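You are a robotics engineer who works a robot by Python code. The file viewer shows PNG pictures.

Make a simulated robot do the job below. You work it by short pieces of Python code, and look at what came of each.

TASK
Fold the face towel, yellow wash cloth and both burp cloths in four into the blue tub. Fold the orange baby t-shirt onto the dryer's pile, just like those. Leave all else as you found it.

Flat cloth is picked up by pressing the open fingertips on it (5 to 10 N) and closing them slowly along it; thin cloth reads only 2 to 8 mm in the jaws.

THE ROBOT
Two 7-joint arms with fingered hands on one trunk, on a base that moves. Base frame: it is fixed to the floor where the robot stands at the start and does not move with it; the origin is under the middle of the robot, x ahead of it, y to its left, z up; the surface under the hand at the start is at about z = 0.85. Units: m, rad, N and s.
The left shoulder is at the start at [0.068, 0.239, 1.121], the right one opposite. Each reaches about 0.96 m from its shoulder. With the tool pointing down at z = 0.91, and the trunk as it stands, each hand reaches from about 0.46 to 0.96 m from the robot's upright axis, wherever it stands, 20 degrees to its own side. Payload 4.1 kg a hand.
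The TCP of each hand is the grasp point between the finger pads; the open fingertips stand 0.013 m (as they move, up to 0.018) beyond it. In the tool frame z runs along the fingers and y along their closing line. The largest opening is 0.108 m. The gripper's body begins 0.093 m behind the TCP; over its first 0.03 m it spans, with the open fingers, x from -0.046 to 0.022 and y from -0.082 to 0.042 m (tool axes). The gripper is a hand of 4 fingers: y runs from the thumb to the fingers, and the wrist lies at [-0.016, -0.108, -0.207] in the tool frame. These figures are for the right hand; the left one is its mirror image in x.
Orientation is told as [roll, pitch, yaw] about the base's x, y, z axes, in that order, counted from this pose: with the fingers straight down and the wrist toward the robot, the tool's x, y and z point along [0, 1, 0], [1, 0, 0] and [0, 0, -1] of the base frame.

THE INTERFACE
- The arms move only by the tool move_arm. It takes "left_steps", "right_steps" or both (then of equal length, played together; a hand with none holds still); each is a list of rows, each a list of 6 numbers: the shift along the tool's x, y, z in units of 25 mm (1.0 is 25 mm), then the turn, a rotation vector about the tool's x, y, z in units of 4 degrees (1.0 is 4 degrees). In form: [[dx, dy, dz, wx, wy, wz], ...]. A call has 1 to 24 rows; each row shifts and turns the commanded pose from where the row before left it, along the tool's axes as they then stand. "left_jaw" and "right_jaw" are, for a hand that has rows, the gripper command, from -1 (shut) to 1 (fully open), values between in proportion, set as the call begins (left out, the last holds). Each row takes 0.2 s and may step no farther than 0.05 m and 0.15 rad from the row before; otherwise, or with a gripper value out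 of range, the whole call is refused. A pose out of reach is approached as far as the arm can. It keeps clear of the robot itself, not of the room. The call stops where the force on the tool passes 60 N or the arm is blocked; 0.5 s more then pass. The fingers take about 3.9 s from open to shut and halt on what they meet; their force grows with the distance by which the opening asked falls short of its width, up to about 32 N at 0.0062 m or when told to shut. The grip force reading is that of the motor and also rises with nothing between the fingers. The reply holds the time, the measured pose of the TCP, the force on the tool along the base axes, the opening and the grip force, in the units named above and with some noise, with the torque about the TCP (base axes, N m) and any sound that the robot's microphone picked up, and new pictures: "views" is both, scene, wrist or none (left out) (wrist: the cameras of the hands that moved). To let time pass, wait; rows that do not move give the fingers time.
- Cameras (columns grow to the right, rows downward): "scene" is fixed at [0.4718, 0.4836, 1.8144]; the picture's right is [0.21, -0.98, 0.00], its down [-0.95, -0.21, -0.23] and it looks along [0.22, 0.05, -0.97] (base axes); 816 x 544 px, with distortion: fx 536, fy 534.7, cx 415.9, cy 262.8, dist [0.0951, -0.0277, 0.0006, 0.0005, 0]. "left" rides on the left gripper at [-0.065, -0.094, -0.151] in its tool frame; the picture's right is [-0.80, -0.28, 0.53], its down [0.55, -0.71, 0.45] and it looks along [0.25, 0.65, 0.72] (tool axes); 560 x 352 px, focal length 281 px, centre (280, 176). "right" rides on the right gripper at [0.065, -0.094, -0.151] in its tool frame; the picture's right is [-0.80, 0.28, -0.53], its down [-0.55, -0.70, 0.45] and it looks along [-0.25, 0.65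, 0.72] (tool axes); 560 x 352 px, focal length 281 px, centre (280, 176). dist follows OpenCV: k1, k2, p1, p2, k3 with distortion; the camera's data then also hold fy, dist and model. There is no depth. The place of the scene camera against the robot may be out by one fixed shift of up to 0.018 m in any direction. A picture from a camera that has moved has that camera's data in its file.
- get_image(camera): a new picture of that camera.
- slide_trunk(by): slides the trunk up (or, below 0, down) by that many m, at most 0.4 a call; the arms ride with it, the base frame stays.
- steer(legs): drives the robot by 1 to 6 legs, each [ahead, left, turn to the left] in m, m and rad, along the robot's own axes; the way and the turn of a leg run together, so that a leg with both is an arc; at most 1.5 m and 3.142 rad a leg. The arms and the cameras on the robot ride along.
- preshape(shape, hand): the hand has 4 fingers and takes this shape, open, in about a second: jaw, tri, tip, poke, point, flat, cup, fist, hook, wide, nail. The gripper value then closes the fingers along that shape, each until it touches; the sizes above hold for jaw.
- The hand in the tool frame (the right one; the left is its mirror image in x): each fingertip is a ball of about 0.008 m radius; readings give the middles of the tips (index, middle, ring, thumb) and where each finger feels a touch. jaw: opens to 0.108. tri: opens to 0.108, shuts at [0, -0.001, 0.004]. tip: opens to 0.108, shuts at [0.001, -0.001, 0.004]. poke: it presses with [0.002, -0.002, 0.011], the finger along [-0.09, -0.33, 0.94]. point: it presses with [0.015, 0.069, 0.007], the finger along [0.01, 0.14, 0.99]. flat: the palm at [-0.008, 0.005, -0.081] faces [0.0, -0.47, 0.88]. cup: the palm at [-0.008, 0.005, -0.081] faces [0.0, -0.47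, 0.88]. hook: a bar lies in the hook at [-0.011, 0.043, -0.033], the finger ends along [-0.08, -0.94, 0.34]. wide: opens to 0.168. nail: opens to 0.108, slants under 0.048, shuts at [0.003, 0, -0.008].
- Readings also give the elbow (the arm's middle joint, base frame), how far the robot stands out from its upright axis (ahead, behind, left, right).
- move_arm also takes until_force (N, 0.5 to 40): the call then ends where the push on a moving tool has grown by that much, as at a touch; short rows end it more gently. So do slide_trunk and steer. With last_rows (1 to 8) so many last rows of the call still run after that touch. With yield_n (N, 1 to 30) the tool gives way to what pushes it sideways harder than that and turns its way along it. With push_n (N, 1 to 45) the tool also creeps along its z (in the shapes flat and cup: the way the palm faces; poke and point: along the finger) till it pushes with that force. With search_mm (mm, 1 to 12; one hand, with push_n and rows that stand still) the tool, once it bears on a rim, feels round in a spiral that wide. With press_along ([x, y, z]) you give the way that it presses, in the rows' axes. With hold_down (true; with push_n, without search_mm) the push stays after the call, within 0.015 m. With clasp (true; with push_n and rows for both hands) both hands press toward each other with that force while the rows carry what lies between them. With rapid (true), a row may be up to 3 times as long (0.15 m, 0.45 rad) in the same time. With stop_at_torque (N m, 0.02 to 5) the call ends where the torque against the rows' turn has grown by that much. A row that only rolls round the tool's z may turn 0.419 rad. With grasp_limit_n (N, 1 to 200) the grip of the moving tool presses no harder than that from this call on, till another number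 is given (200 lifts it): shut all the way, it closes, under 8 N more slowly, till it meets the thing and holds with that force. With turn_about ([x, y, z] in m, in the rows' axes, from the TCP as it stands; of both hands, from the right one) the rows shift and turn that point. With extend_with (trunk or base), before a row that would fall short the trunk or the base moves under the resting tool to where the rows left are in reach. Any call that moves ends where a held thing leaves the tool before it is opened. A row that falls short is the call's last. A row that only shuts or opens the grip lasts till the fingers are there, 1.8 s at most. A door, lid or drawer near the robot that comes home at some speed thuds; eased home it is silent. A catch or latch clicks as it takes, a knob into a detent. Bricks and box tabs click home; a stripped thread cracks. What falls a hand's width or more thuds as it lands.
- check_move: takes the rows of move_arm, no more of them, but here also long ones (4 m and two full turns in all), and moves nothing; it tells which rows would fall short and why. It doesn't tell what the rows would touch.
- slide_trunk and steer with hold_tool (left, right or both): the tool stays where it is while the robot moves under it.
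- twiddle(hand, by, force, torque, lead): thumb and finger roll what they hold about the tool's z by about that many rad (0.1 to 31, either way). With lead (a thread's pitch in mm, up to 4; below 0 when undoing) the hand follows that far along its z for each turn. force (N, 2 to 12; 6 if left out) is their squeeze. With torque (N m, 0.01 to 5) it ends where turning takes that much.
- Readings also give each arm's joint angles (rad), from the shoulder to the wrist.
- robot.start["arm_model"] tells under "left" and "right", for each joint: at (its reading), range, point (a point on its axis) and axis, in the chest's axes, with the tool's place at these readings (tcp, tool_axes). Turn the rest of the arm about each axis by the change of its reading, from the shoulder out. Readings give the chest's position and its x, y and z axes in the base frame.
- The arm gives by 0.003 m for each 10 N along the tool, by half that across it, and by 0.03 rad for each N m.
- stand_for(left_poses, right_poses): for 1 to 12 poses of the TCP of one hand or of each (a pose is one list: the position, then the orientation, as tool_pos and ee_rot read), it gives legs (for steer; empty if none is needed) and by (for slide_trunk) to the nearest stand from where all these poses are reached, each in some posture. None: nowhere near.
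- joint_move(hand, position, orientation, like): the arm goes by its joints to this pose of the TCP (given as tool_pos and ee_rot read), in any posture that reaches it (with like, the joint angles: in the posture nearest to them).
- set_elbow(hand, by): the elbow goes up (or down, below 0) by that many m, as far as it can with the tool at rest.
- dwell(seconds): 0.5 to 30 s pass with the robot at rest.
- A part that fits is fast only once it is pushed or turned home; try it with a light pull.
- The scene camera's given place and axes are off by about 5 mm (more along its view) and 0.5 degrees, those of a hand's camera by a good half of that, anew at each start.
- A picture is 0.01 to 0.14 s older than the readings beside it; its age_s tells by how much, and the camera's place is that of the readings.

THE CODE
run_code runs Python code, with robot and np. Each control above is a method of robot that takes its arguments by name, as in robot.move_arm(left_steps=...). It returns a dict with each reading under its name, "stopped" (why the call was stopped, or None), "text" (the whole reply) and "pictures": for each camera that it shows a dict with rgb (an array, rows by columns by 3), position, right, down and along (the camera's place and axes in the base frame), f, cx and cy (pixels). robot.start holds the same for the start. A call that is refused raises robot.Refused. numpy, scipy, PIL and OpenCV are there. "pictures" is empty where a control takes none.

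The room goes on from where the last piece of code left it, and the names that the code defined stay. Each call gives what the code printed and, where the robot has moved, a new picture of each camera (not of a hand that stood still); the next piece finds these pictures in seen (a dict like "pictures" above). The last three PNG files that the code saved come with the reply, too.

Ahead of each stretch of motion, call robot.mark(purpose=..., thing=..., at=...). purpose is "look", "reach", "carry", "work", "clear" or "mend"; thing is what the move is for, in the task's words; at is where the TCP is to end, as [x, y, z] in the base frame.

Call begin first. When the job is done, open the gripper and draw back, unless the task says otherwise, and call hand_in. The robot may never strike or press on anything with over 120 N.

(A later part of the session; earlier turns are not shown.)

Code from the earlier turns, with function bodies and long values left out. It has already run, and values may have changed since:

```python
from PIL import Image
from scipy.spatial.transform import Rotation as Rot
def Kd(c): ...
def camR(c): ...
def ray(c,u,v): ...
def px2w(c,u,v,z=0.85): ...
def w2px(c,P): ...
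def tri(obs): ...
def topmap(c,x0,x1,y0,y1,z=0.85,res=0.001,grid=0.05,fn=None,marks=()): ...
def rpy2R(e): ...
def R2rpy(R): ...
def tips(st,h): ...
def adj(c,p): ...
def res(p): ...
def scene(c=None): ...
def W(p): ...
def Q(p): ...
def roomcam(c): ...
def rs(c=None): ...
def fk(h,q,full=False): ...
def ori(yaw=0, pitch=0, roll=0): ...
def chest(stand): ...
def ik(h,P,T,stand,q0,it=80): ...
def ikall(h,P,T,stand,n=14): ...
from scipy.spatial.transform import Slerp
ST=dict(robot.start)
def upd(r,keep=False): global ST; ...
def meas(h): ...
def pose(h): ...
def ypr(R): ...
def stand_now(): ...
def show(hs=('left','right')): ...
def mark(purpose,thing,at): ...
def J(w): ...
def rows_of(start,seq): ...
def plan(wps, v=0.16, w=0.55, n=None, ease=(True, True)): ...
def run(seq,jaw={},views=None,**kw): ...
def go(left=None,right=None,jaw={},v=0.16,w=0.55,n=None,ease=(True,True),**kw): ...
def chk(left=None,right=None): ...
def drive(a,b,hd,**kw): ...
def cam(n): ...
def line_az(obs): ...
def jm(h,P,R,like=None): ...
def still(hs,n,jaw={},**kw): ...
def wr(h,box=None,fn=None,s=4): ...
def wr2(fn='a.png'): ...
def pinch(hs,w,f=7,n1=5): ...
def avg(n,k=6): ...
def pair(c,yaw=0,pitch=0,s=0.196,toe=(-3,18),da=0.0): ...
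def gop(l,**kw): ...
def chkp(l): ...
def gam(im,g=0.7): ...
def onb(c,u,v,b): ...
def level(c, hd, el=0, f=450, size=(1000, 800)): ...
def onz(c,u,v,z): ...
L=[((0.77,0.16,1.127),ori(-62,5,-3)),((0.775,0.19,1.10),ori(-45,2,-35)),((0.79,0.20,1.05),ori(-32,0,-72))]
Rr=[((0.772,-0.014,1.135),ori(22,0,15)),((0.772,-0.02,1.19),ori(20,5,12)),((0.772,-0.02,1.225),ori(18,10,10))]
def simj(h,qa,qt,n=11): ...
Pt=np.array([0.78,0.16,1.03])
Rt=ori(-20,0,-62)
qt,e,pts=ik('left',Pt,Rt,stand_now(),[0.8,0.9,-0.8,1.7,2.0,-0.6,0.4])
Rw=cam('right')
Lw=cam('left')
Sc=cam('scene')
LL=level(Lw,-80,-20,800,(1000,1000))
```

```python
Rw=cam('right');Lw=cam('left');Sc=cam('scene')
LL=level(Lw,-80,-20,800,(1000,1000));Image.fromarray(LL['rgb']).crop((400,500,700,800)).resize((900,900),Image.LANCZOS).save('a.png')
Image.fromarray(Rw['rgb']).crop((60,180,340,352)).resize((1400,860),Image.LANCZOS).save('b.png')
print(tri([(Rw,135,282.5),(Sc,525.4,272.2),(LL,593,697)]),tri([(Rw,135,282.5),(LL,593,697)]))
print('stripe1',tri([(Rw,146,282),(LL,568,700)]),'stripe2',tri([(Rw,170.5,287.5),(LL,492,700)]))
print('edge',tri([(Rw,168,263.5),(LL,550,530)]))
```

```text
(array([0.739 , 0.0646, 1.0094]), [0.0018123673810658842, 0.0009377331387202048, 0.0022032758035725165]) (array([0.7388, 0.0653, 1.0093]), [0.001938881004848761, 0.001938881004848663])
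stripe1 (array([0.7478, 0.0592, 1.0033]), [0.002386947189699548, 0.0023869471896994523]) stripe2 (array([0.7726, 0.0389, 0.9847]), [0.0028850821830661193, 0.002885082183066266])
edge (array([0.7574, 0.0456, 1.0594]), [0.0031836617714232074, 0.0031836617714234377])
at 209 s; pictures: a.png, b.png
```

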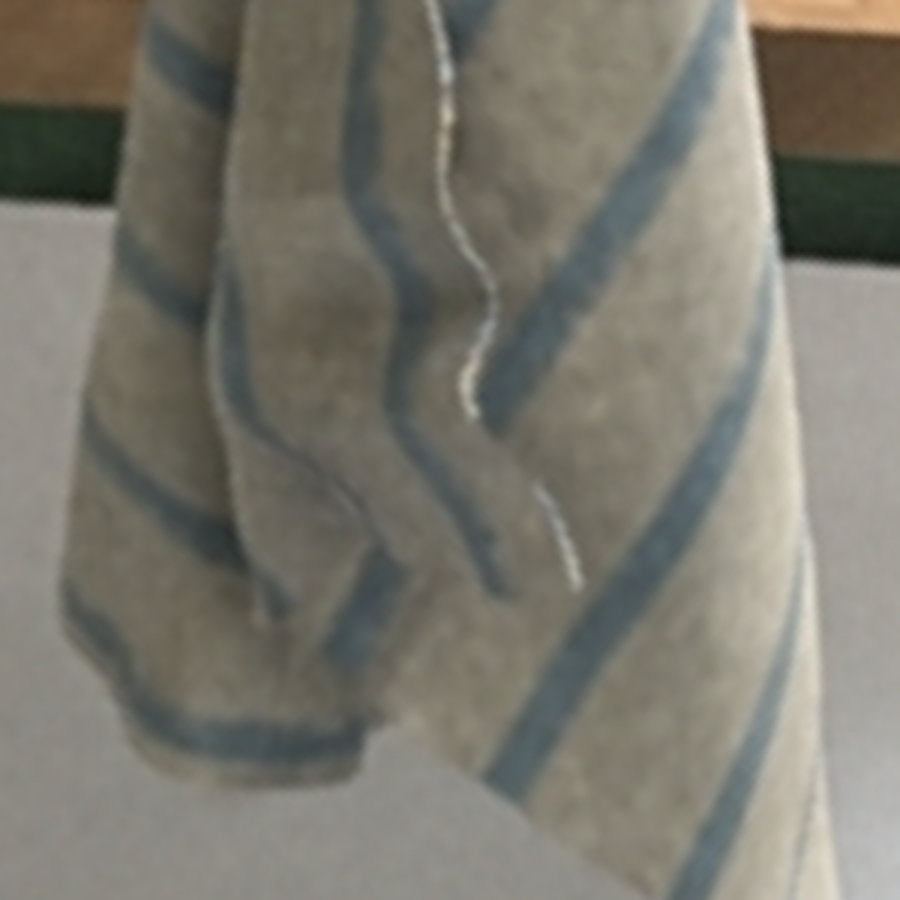

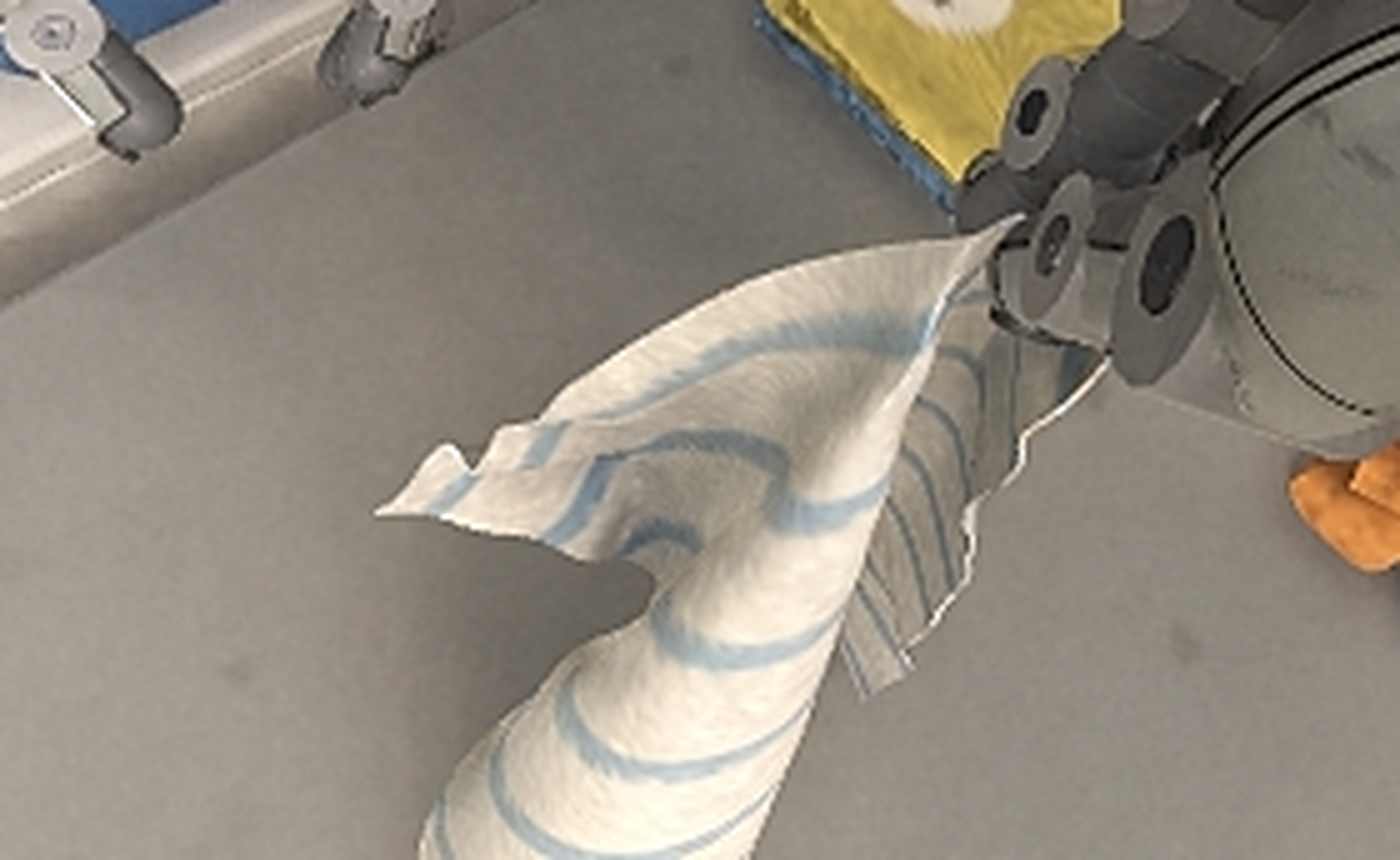

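```python
def chk(left=None,right=None,quiet=True):
    a={h+'_steps':rows_of(pose(h),[(np.array(P,float),pose(h)[1] if R is None else R) for P,R in l]) for h,l in (('left',left),('right',right)) if l is not None}
    t=robot.check_move(**a)['text'];ok='every row is in reach' in t
    if not ok: print(t)
    return ok
def chkp(l): return chk(left=[p[0] for p in l],right=[p[1] for p in l])
L=[((0.803,0.115,1.04),ori(-15,0,-62))]
Rr=[((0.772,-0.02,1.21),ori(-24,6,11))]
if chk(left=L,right=Rr):
    mark('reach','blue-striped burp cloth',(0.80,0.05,1.035))
    r=go(left=L,right=Rr,v=0.05,w=0.3);show()
    r=upd(robot.dwell(seconds=1.0))
    Rw=cam('right');Lw=cam('left');Sc=cam('scene')
    Image.fromarray(Lw['rgb']).crop((230,130,430,330)).resize((1000,1000),Image.LANCZOS).save('a.png')
    Image.fromarray(Rw['rgb']).crop((60,180,340,352)).resize((1400,860),Image.LANCZOS).save('b.png')
```

```text
right hand would fall short: row 1 (row 1: the arm would meet the robot's body; short by 0.006 m and 0.401 rad; another posture of the arm reaches the last pose; with extend_with the robot looks for a place from which the rows are in reach)
left fingertips at the last pose, as now bent (base frame): [[0.72, 0.412, 1.046], [0.719, 0.421, 1.03], [0.718, 0.431, 1.016], [0.672, 0.411, 1.037]]
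right fingertips at the last pose, as now bent (base frame): [[0.725, 0.291, 1.207], [0.721, 0.269, 1.204], [0.72, 0.254, 1.205], [0.718, 0.283, 1.208]]
at 209 s; pictures: scene
```

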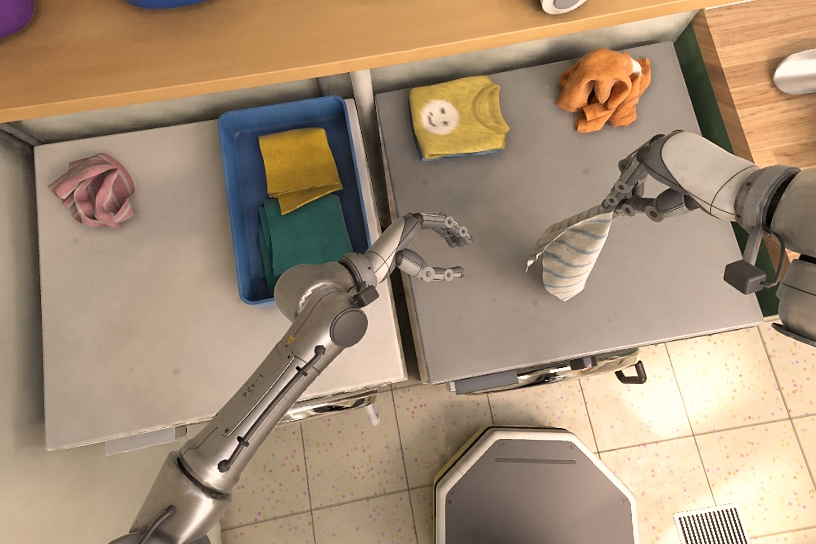

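```python
mark('reach','blue-striped burp cloth',(0.80,0.05,1.035))
r=upd(robot.set_elbow(hand='right',by=-0.28));show(['right']);print(r['text'].split('\n')[-3:])
if chk(left=L,right=Rr):
    r=go(left=L,right=Rr,v=0.05,w=0.3);show()
    r=upd(robot.dwell(seconds=1.0))
    Rw=cam('right');Lw=cam('left');Sc=cam('scene')
    Image.fromarray(Lw['rgb']).crop((230,130,430,330)).resize((1000,1000),Image.LANCZOS).save('a.png')
    Image.fromarray(Rw['rgb']).crop((60,180,340,352)).resize((1400,860),Image.LANCZOS).save('b.png')
```

```text
t 209.3 stop None stand [  0.162   0.016 -11.742   1.198]
  right [ 0.7717 -0.0197  1.1992] [19.3  5.9 11.3] w 0.0 g 31.5 F [-1.2 -1.3  0.5] elb [ 0.39 -0.23  1.57] q [ 2.66  0.52 -2.38  1.94  2.23 -0.04  0.91]
['chest position: [0.1481, 0.0798, 1.198]', 'chest axes: [[0.9819, 0.1892, -0.0034], [-0.1892, 0.9819, -0.0021], [0.0029, 0.0027, 1.0]]', 'stops so far: 2']
right hand would fall short: row 1 (row 1: the arm would meet the robot's body; short by 0.006 m and 0.419 rad; another posture of the arm reaches the last pose; with extend_with the robot looks for a place from which the rows are in reach)
left fingertips at the last pose, as now bent (base frame): [[0.72, 0.412, 1.047], [0.719, 0.421, 1.03], [0.718, 0.431, 1.016], [0.672, 0.411, 1.037]]
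right fingertips at the last pose, as now bent (base frame): [[0.725, 0.291, 1.207], [0.721, 0.269, 1.204], [0.72, 0.254, 1.205], [0.718, 0.283, 1.208]]
at 209 s; pictures: scene
```

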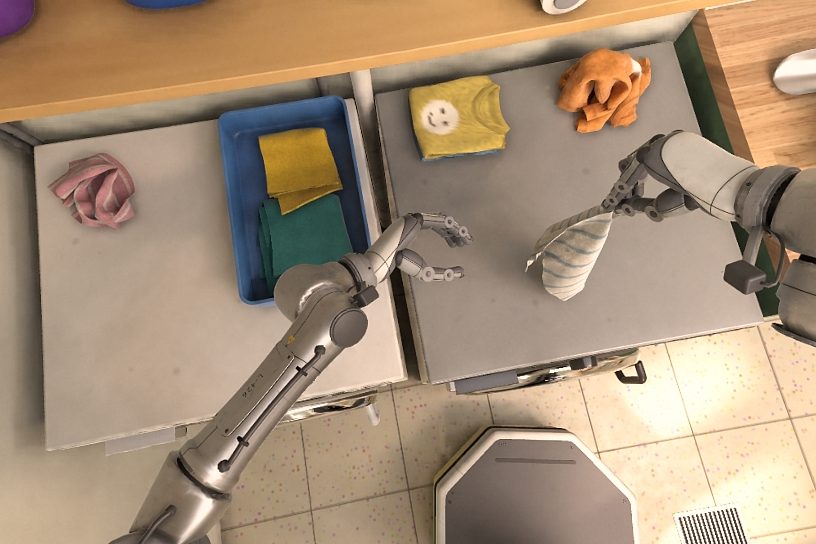

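```python
Pt=np.array([0.772,-0.02,1.21]);Rt=ori(-22,10,15)
for seed in ([1.7,0.8,-1.3,2.0,1.2,-1.0,1.5],[2.0,0.7,-1.6,2.0,1.2,-1.0,1.5]):
    qt,e,pts=ik('right',Pt,Rt,stand_now(),seed);print(qt,e,pts[3])
    simj('right',np.array(ST['right_joint angles']),qt,7)
```

```text
[ 1.9078  0.6722 -1.3716  2.0514  1.0996 -1.5151  2.0867] 2.6158782450511246e-05 [ 0.5318 -0.3643  1.3783]
[ 0.77 -0.02  1.2 ] wr [ 0.67 -0.11  1.39] el [ 0.4  -0.22  1.56]
[0.74 0.   1.15] wr [ 0.67 -0.08  1.36] el [ 0.43 -0.25  1.54]
[0.72 0.01 1.12] wr [ 0.66 -0.05  1.34] el [ 0.46 -0.27  1.51]
[0.71 0.02 1.12] wr [ 0.65 -0.03  1.34] el [ 0.49 -0.29  1.48]
[0.72 0.02 1.13] wr [ 0.64 -0.01  1.35] el [ 0.51 -0.32  1.45]
[0.75 0.01 1.16] wr [ 0.63 -0.02  1.36] el [ 0.52 -0.34  1.41]
[ 0.77 -0.02  1.21] wr [ 0.62 -0.03  1.38] el [ 0.53 -0.36  1.38]
[ 2.0805  0.7026 -1.5736  2.0589  1.1687 -1.3343  2.1639] 1.785317245211859e-05 [ 0.505  -0.353   1.4326]
[ 0.77 -0.02  1.2 ] wr [ 0.67 -0.11  1.39] el [ 0.4  -0.22  1.56]
[ 0.74 -0.01  1.16] wr [ 0.67 -0.09  1.37] el [ 0.42 -0.24  1.55]
[ 0.73 -0.    1.14] wr [ 0.66 -0.06  1.36] el [ 0.44 -0.27  1.53]
[0.72 0.   1.13] wr [ 0.65 -0.04  1.35] el [ 0.46 -0.29  1.51]
[ 0.73 -0.    1.14] wr [ 0.64 -0.03  1.36] el [ 0.48 -0.31  1.48]
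[ 0.75 -0.01  1.17] wr [ 0.63 -0.03  1.37] el [ 0.49 -0.33  1.46]
[ 0.77 -0.02  1.21] wr [ 0.62 -0.03  1.38] el [ 0.51 -0.35  1.43]
at 209 s; pictures: none, as the robot has not moved
```

```python
qa=np.array(ST['right_joint angles']);c,Rb=chest(stand_now())
for d in (-0.3,-0.6):
    q=qa.copy();q[5]+=d;p,t=fk('right',q);print(ypr(Rb@t),Rb@p+c)
import io,contextlib
for y,p_,r_,P in [(-20,-15,11,(0.772,-0.02,1.21)),(-20,-15,30,(0.772,-0.02,1.21)),(-20,6,35,(0.772,-0.02,1.21)),(-20,6,11,(0.82,-0.02,1.21)),(-20,0,25,(0.80,-0.03,1.21)),(-20,25,11,(0.80,-0.02,1.21))]:
    with contextlib.redirect_stdout(io.StringIO()): ok=chk(right=[(P,ori(y,p_,r_))])
    q=qa.copy();P0,R0_=pose('right');sl=Slerp([0,1],Rot.from_matrix([R0_,ori(y,p_,r_)]))
    for s in np.linspace(0,1,11)[1:]: q,e,pts=ik('right',P0+(np.array(P)-P0)*s,sl(s).as_matrix(),stand_now(),q)
    print(y,p_,r_,P,ok,np.round(q,2),round(e,3),np.round(pts[3],2))
```

```text
[12.4072 -4.8748  0.6005] [ 0.7515 -0.0768  1.1723]
[  3.1302 -14.5643 -11.8702] [ 0.7217 -0.1379  1.1611]
-20 -15 11 (0.772, -0.02, 1.21) True [ 2.65  0.4  -2.28  1.63  2.55 -0.72  1.29] 0.0 [ 0.41 -0.18  1.55]
-20 -15 30 (0.772, -0.02, 1.21) True [ 2.68  0.49 -2.36  1.83  2.61 -0.33  1.39] 0.0 [ 0.39 -0.21  1.57]
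-20 6 35 (0.772, -0.02, 1.21) False [ 2.92  0.16 -2.52  2.05  2.81  0.28  1.34] 0.075 [ 0.33 -0.07  1.56]
-20 6 11 (0.82, -0.02, 1.21) False [ 2.78  0.21 -2.52  1.79  2.07 -0.32  1.8 ] 0.003 [ 0.38 -0.1   1.55]
-20 0 25 (0.8, -0.03, 1.21) False [ 2.81  0.24 -2.52  1.84  2.74 -0.1   1.29] 0.035 [ 0.37 -0.11  1.56]
-20 25 11 (0.8, -0.02, 1.21) False [ 2.92 -0.31 -2.52  2.03  2.81  0.14  1.47] 0.26 [0.35 0.06 1.45]
at 209 s; pictures: scene
```

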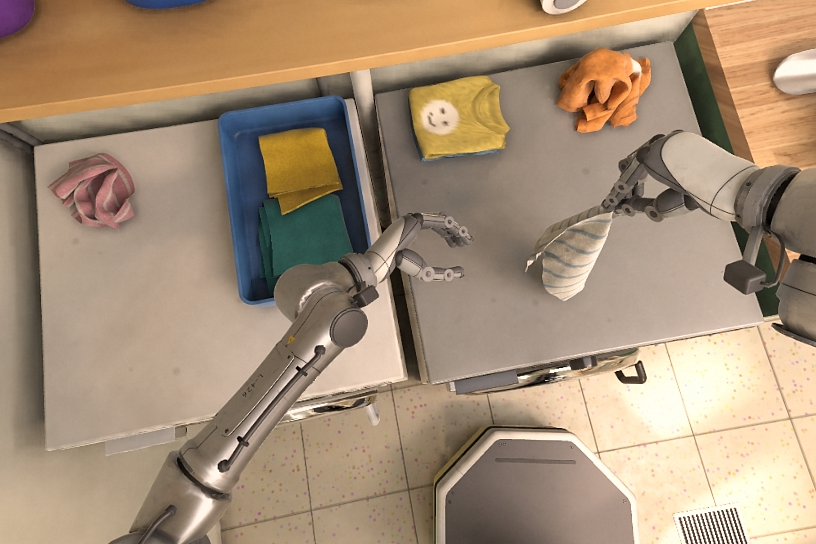

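```python
L=[((0.795,0.12,1.04),ori(-18,0,-62))]
Rr=[((0.772,-0.02,1.21),ori(-20,-13,11))]
if chk(left=L,right=Rr):
    mark('reach','blue-striped burp cloth',(0.79,0.05,1.035))
    r=go(left=L,right=Rr,v=0.05,w=0.3);show()
    if ST['right_elbow'][2]>1.45:
        r=upd(robot.set_elbow(hand='right',by=-0.2));show(['right'])
    r=upd(robot.dwell(seconds=1.0))
    Rw=cam('right');Lw=cam('left');Sc=cam('scene')
    Image.fromarray(Lw['rgb']).crop((230,130,430,330)).resize((1000,1000),Image.LANCZOS).save('a.png')
    Image.fromarray(Rw['rgb']).crop((60,180,340,352)).resize((1400,860),Image.LANCZOS).save('b.png')
```

```text
t 213.4 stop None stand [  0.162   0.016 -11.742   1.198]
  left [0.7946 0.1197 1.04  ] [-18.1   0.2 -62.2] w 0.0324 g 0.0 F [1.5 3.5 0.7] elb [0.49 0.56 1.17] q [ 0.63  1.43 -0.69  2.09  1.96 -0.38  0.72]
  right [ 0.7724 -0.0201  1.2101] [-20.  -12.7  11.2] w 0.0 g 32.1 F [-0.1 -2.1 -1.1] elb [ 0.42 -0.22  1.55] q [ 2.59  0.49 -2.17  1.72  2.26 -0.74  1.51]
t 215.2 stop None stand [  0.162   0.016 -11.742   1.197]
  right [ 0.7723 -0.0204  1.2109] [-19.9 -12.8  11.2] w 0.0 g 32.3 F [-0.2 -1.3 -0.1] elb [ 0.55 -0.35  1.35] q [ 1.82  0.6  -1.14  1.77  1.48 -1.6   1.78]
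at 216 s; pictures: scene, right, left, a.png, b.png
```

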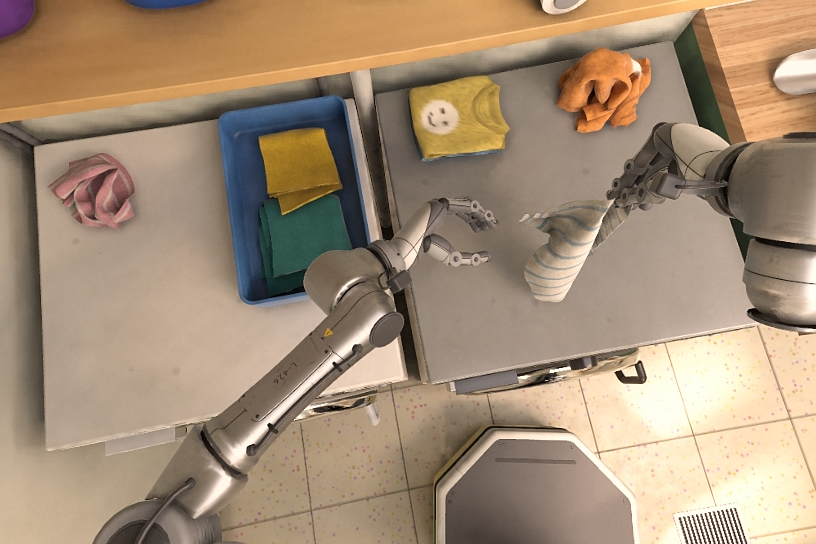

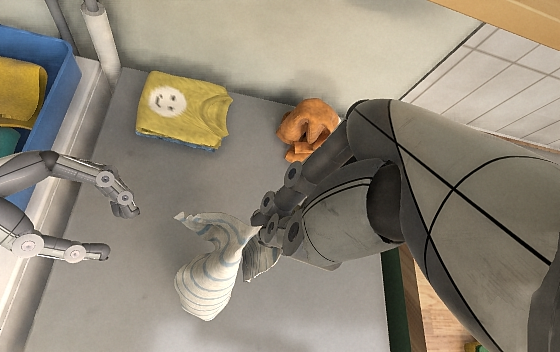

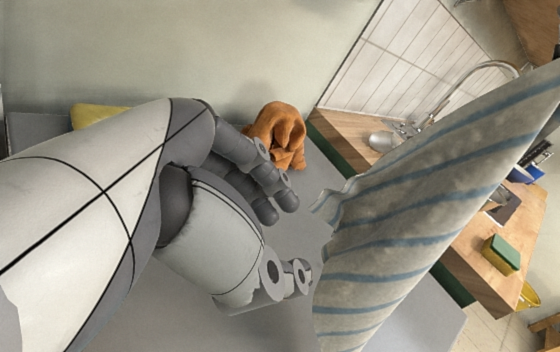

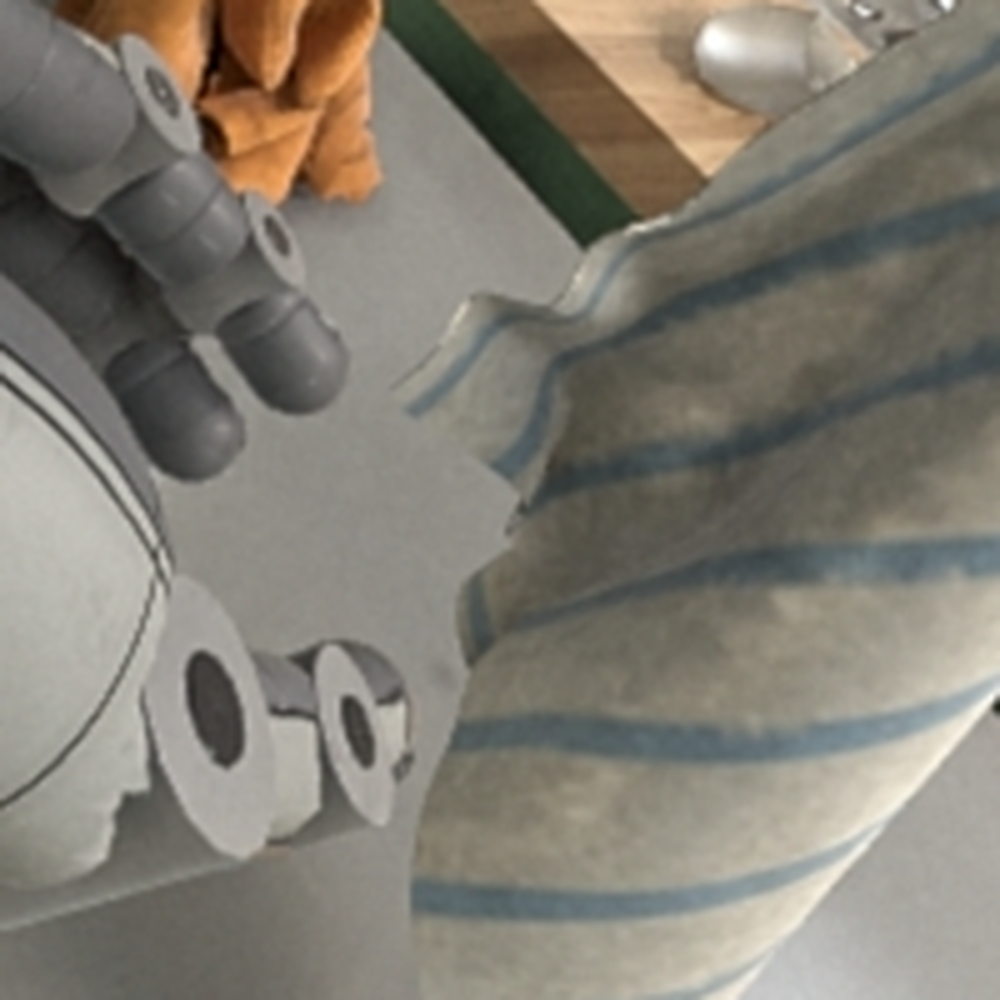

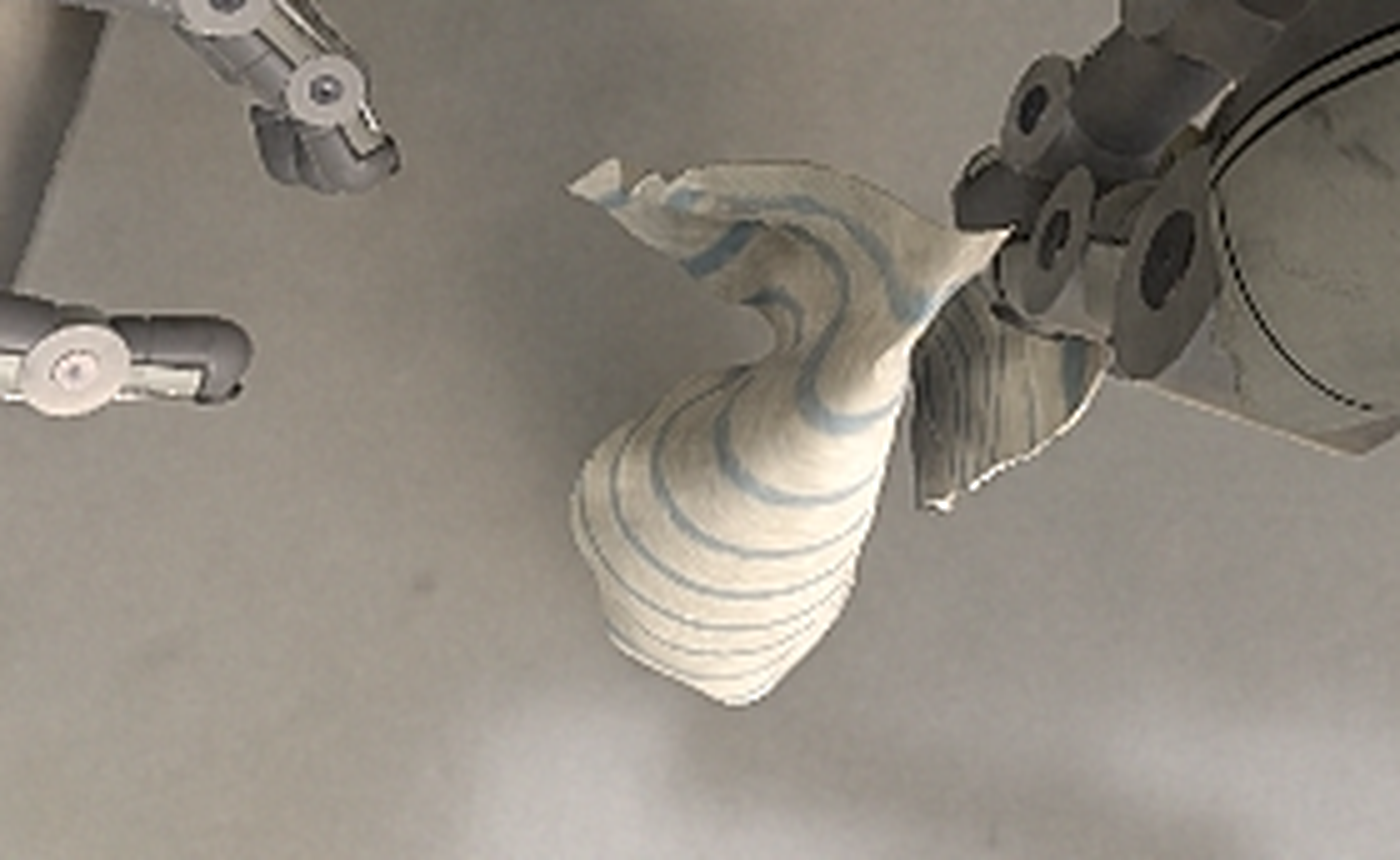

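```python
Ac,e=tri([(Lw,308,207.2),(Rw,173,217.2)]);Ek,e2=tri([(Lw,324,188.6),(Rw,181.6,211.6)]);S2,e3=tri([(Lw,330.6,224),(Rw,198.2,234)]);print(Ac,e,Ek,e2,S2,e3)
u=(Ek-Ac)/np.linalg.norm(Ek-Ac);v=(S2-Ac)/np.linalg.norm(S2-Ac);n=np.cross(u,v);n/=np.linalg.norm(n);print(u,v,n)
G=Ac+0.019*u+0.014*v;Rg=ori(-18,0,-62);PA=G-Rg[:,2]*0.004+Rg[:,1]*0.002;print(PA,Rg[:,1],Rg[:,2])
```

```text
[0.8196 0.0612 1.0232] [0.0015943298123634484, 0.001594329812363479] [0.823  0.0513 1.042 ] [0.0014931270470480316, 0.0014931270470479787] [0.8047 0.0281 1.0072] [0.001852875641273617, 0.0018528756412735524]
[ 0.1581 -0.4602  0.8736] [-0.3744 -0.8351 -0.403 ] [ 0.9154 -0.2634 -0.3045]
[0.8203 0.0435 1.036 ] [ 0.9511 -0.309  -0.    ] [-0.2728 -0.8397 -0.4695]
at 216 s; pictures: none, as the robot has not moved
```

```python
L=[(PA-Rg[:,2]*0.03,Rg),(PA,Rg)]
mark('reach','blue-striped burp cloth',PA)
r=go(left=L,v=0.07);show(['left'])
r=still(['left'],4,jaw={'left':0});print(ST['left_fingertips']);wr('left',None,'a.png')
L=[((0.812,0.085,1.05),ori(-28,0,-48)),((0.797,0.125,1.085),ori(-28,0,-28)),((0.79,0.141,1.125),ori(-20,0,-10))]
Rr=[((0.775,-0.035,1.19),ori(-8,-8,11)),((0.785,-0.046,1.155),ori(5,-3,10)),((0.79,-0.051,1.125),ori(15,0,10))]
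print([np.linalg.norm(np.array(a[0])-b[0]) for a,b in zip(L,Rr)],np.linalg.norm(meas('left')[0]-meas('right')[0]))
if chk(left=L,right=Rr):
    mark('work','blue-striped burp cloth',L[-1][0])
    r=go(left=L,right=Rr,v=0.09,w=0.45);show()
```

```text
t 218.4 stop None stand [  0.162   0.016 -11.742   1.199]
  left [0.8207 0.0437 1.0359] [-17.9  -0.2 -61.9] w 0.0324 g 0.2 F [1.6 1.7 1.3] elb [0.55 0.52 1.16] q [ 0.83  1.27 -0.92  2.06  1.5  -0.33  1.15]
[[-0.0103, 0.0021, 0.0039], [0.008, 0.0021, 0.0044], [0.0275, 0.0, 0.0002], [-0.0007, -0.0059, 0.0045]]
[np.float64(0.18806647760831802), np.float64(0.18516209115258989), np.float64(0.19199999999999998)] 0.191557667557318
t 225.2 stop None stand [  0.162   0.016 -11.742   1.199]
  left [0.7893 0.1409 1.1241] [-19.9   0.2 -10. ] w 0.0 g 31.8 F [ 0.6  0.6 -1.9] elb [0.54 0.52 1.27] q [ 1.21  1.47 -0.92  2.29  1.31 -1.15  1.13]
  right [ 0.7898 -0.0507  1.1251] [14.7 -0.1 10.1] w 0.0 g 32.5 F [-1.6 -2.7 -0.3] elb [ 0.53 -0.43  1.27] q [ 1.56  0.72 -1.17  1.94  1.2  -1.22  1.22]
at 225 s; pictures: scene, right, left, a.png
```

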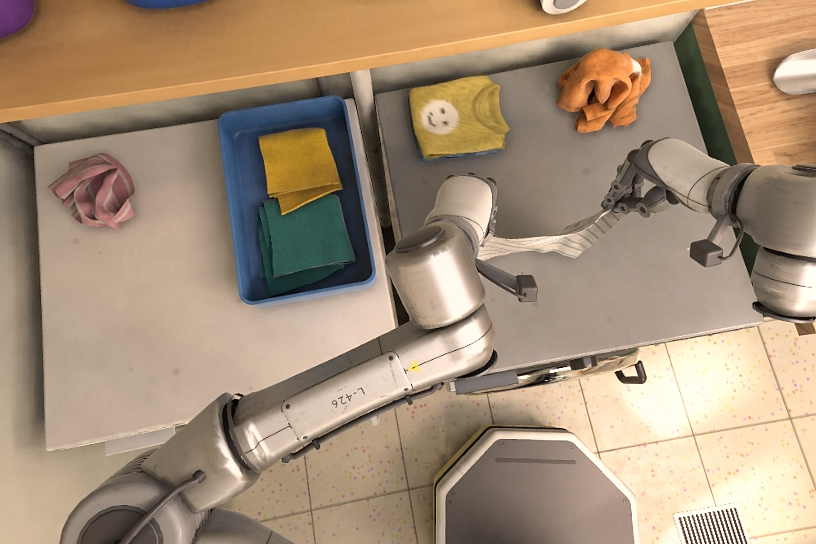

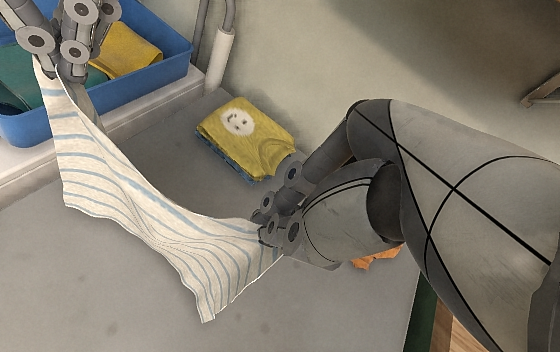

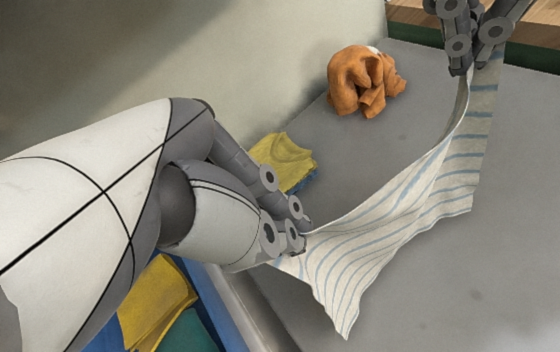

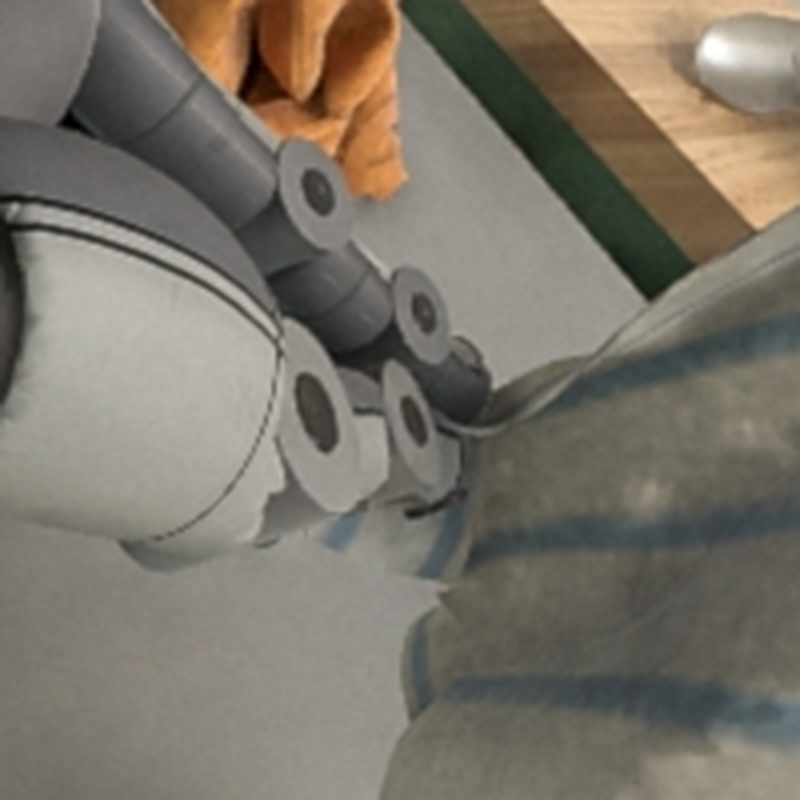

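```python
Rw=roomcam(seen['right']);Lw=roomcam(seen['left'])
print(tri([(Rw,64.5,206),(Lw,345,340)]),tri([(Rw,203,323),(Lw,472,210)]))
# top edge: trace it from the two views
Image.fromarray(Rw['rgb']).crop((0,20,320,340)).resize((1120,1120),Image.LANCZOS).save('a.png')
Image.fromarray(Lw['rgb']).crop((240,20,560,350)).resize((1120,1155),Image.LANCZOS).save('b.png')
```

```text
(array([0.7714, 0.1804, 0.8705]), [0.0009671621975864881, 0.0009671621975864324]) (array([ 0.7696, -0.0611,  0.875 ]), [0.002733945773602882, 0.002733945773603025])
at 225 s; pictures: a.png, b.png
```

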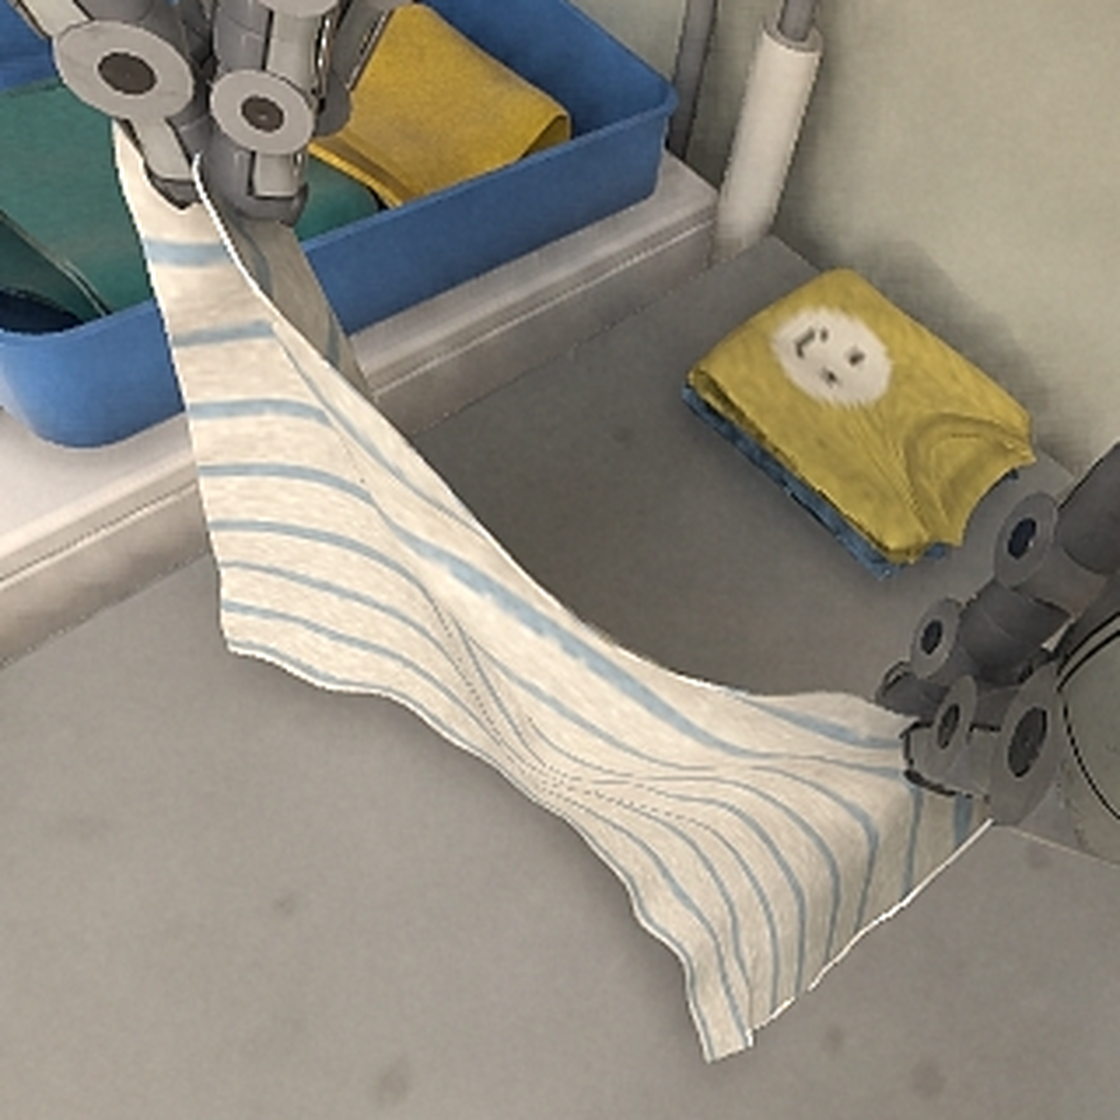

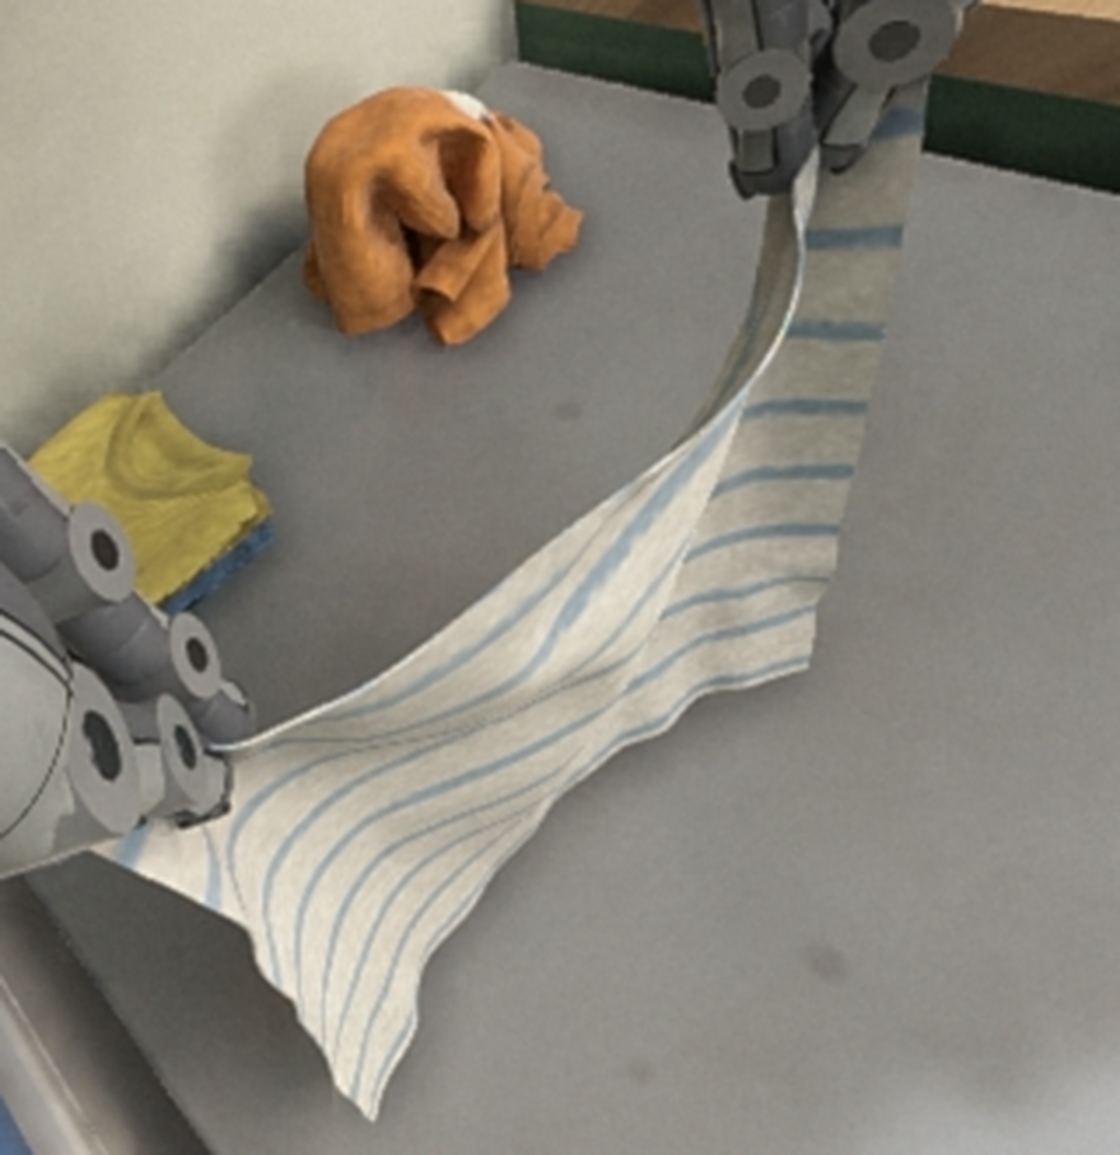

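```python
def pair2(c,yaw=0,pitch=0,s=0.203,toe=(-18,15),rl=(-8,8)):
    G=Rot.from_euler('ZY',[yaw,-pitch],degrees=True).as_matrix();c=np.array(c,float)
    return (c+G@[0,s/2,0],G@ori(toe[0],0,rl[0])),(c-G@[0,s/2,0],G@ori(toe[1],0,rl[1]))
b0=0.045
l=[pair2((0.79,b0,1.115)),pair2((0.83,b0,1.088),0,5),pair2((0.885,b0,1.043),0,10),pair2((0.935,b0,0.997),0,8),pair2((0.955,b0,0.975),0,5)]
if chkp(l):
    mark('work','blue-striped burp cloth',l[-1][0][0])
    r=gop(l,v=0.09);show()
    topmap(cam('scene'),0.6,1.2,-0.3,0.3,z=0.852,res=0.0006,fn='b.png')
```

```text
t 231.7 stop None stand [  0.162   0.016 -11.742   1.198]
  left [0.9549 0.1453 0.9748] [-18.3   4.6  -6.3] w 0.0 g 32.0 F [-0.4  1.  -0.1] elb [0.6  0.46 1.17] q [ 1.07  1.15 -1.1   1.78  0.96 -0.9   0.96]
  right [ 0.9559 -0.0565  0.9753] [15.4  4.9  6.7] w 0.0 g 32.6 F [-1.  -1.  -0.7] elb [ 0.57 -0.34  1.18] q [ 1.43  0.43 -1.33  1.3   1.03 -0.86  0.9 ]
at 232 s; pictures: scene, right, left, b.png
```

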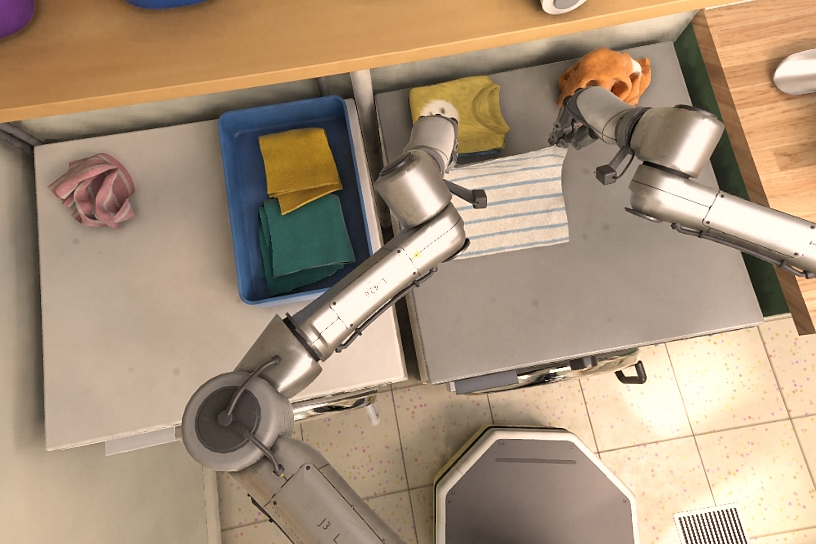

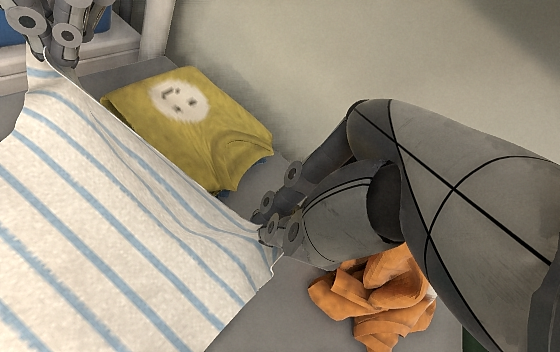

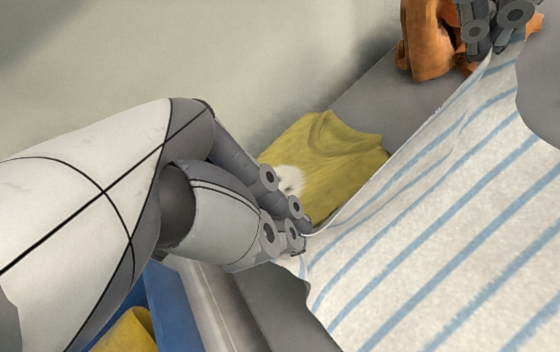

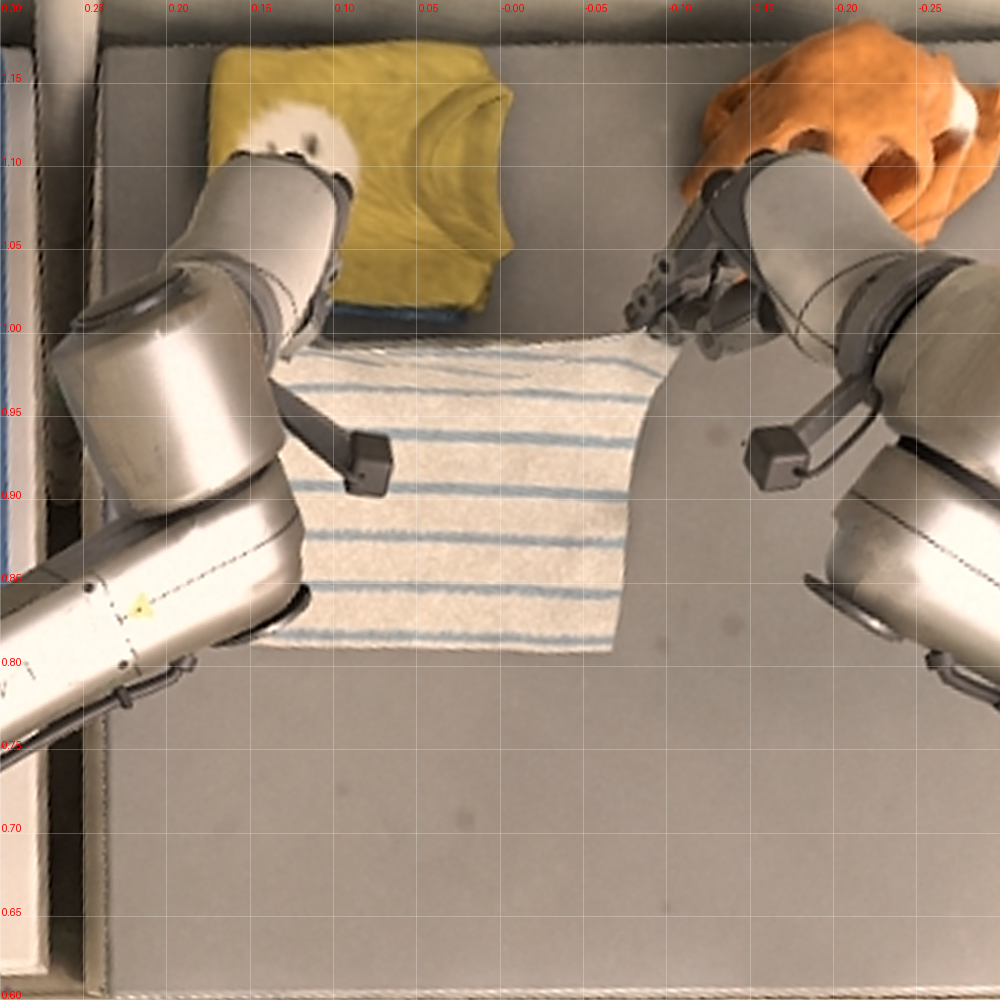

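```python
l=[pair2((0.925,0.048,0.962),-1,12),pair2((0.875,0.052,0.925),-1.2,24),pair2((0.836,0.054,0.876),-1.2,30)]
if chkp(l):
    mark('work','blue-striped burp cloth',l[-1][0][0])
    r=gop(l,v=0.08);show();wr2()
    topmap(cam('scene'),0.6,1.2,-0.3,0.3,z=0.855,res=0.0006,fn='b.png')
```

```text
t 238.8 stop None stand [  0.162   0.016 -11.742   1.198]
  left [0.8379 0.1559 0.8761] [-21.7  28.5   1.8] w 0.0 g 32.2 F [ 1.  -1.   2.6] elb [0.48 0.52 1.04] q [ 0.42  1.12 -0.95  2.06 -0.22 -0.8   1.44]
  right [ 0.8336 -0.0471  0.8756] [16.  28.8 -0.5] w 0.0 g 32.0 F [-0.9  0.3 -0.5] elb [ 0.48 -0.41  1.02] q [ 0.95  0.52 -1.37  1.75 -0.14 -0.94  1.45]
at 240 s; pictures: scene, right, left, a.png, b.png
```

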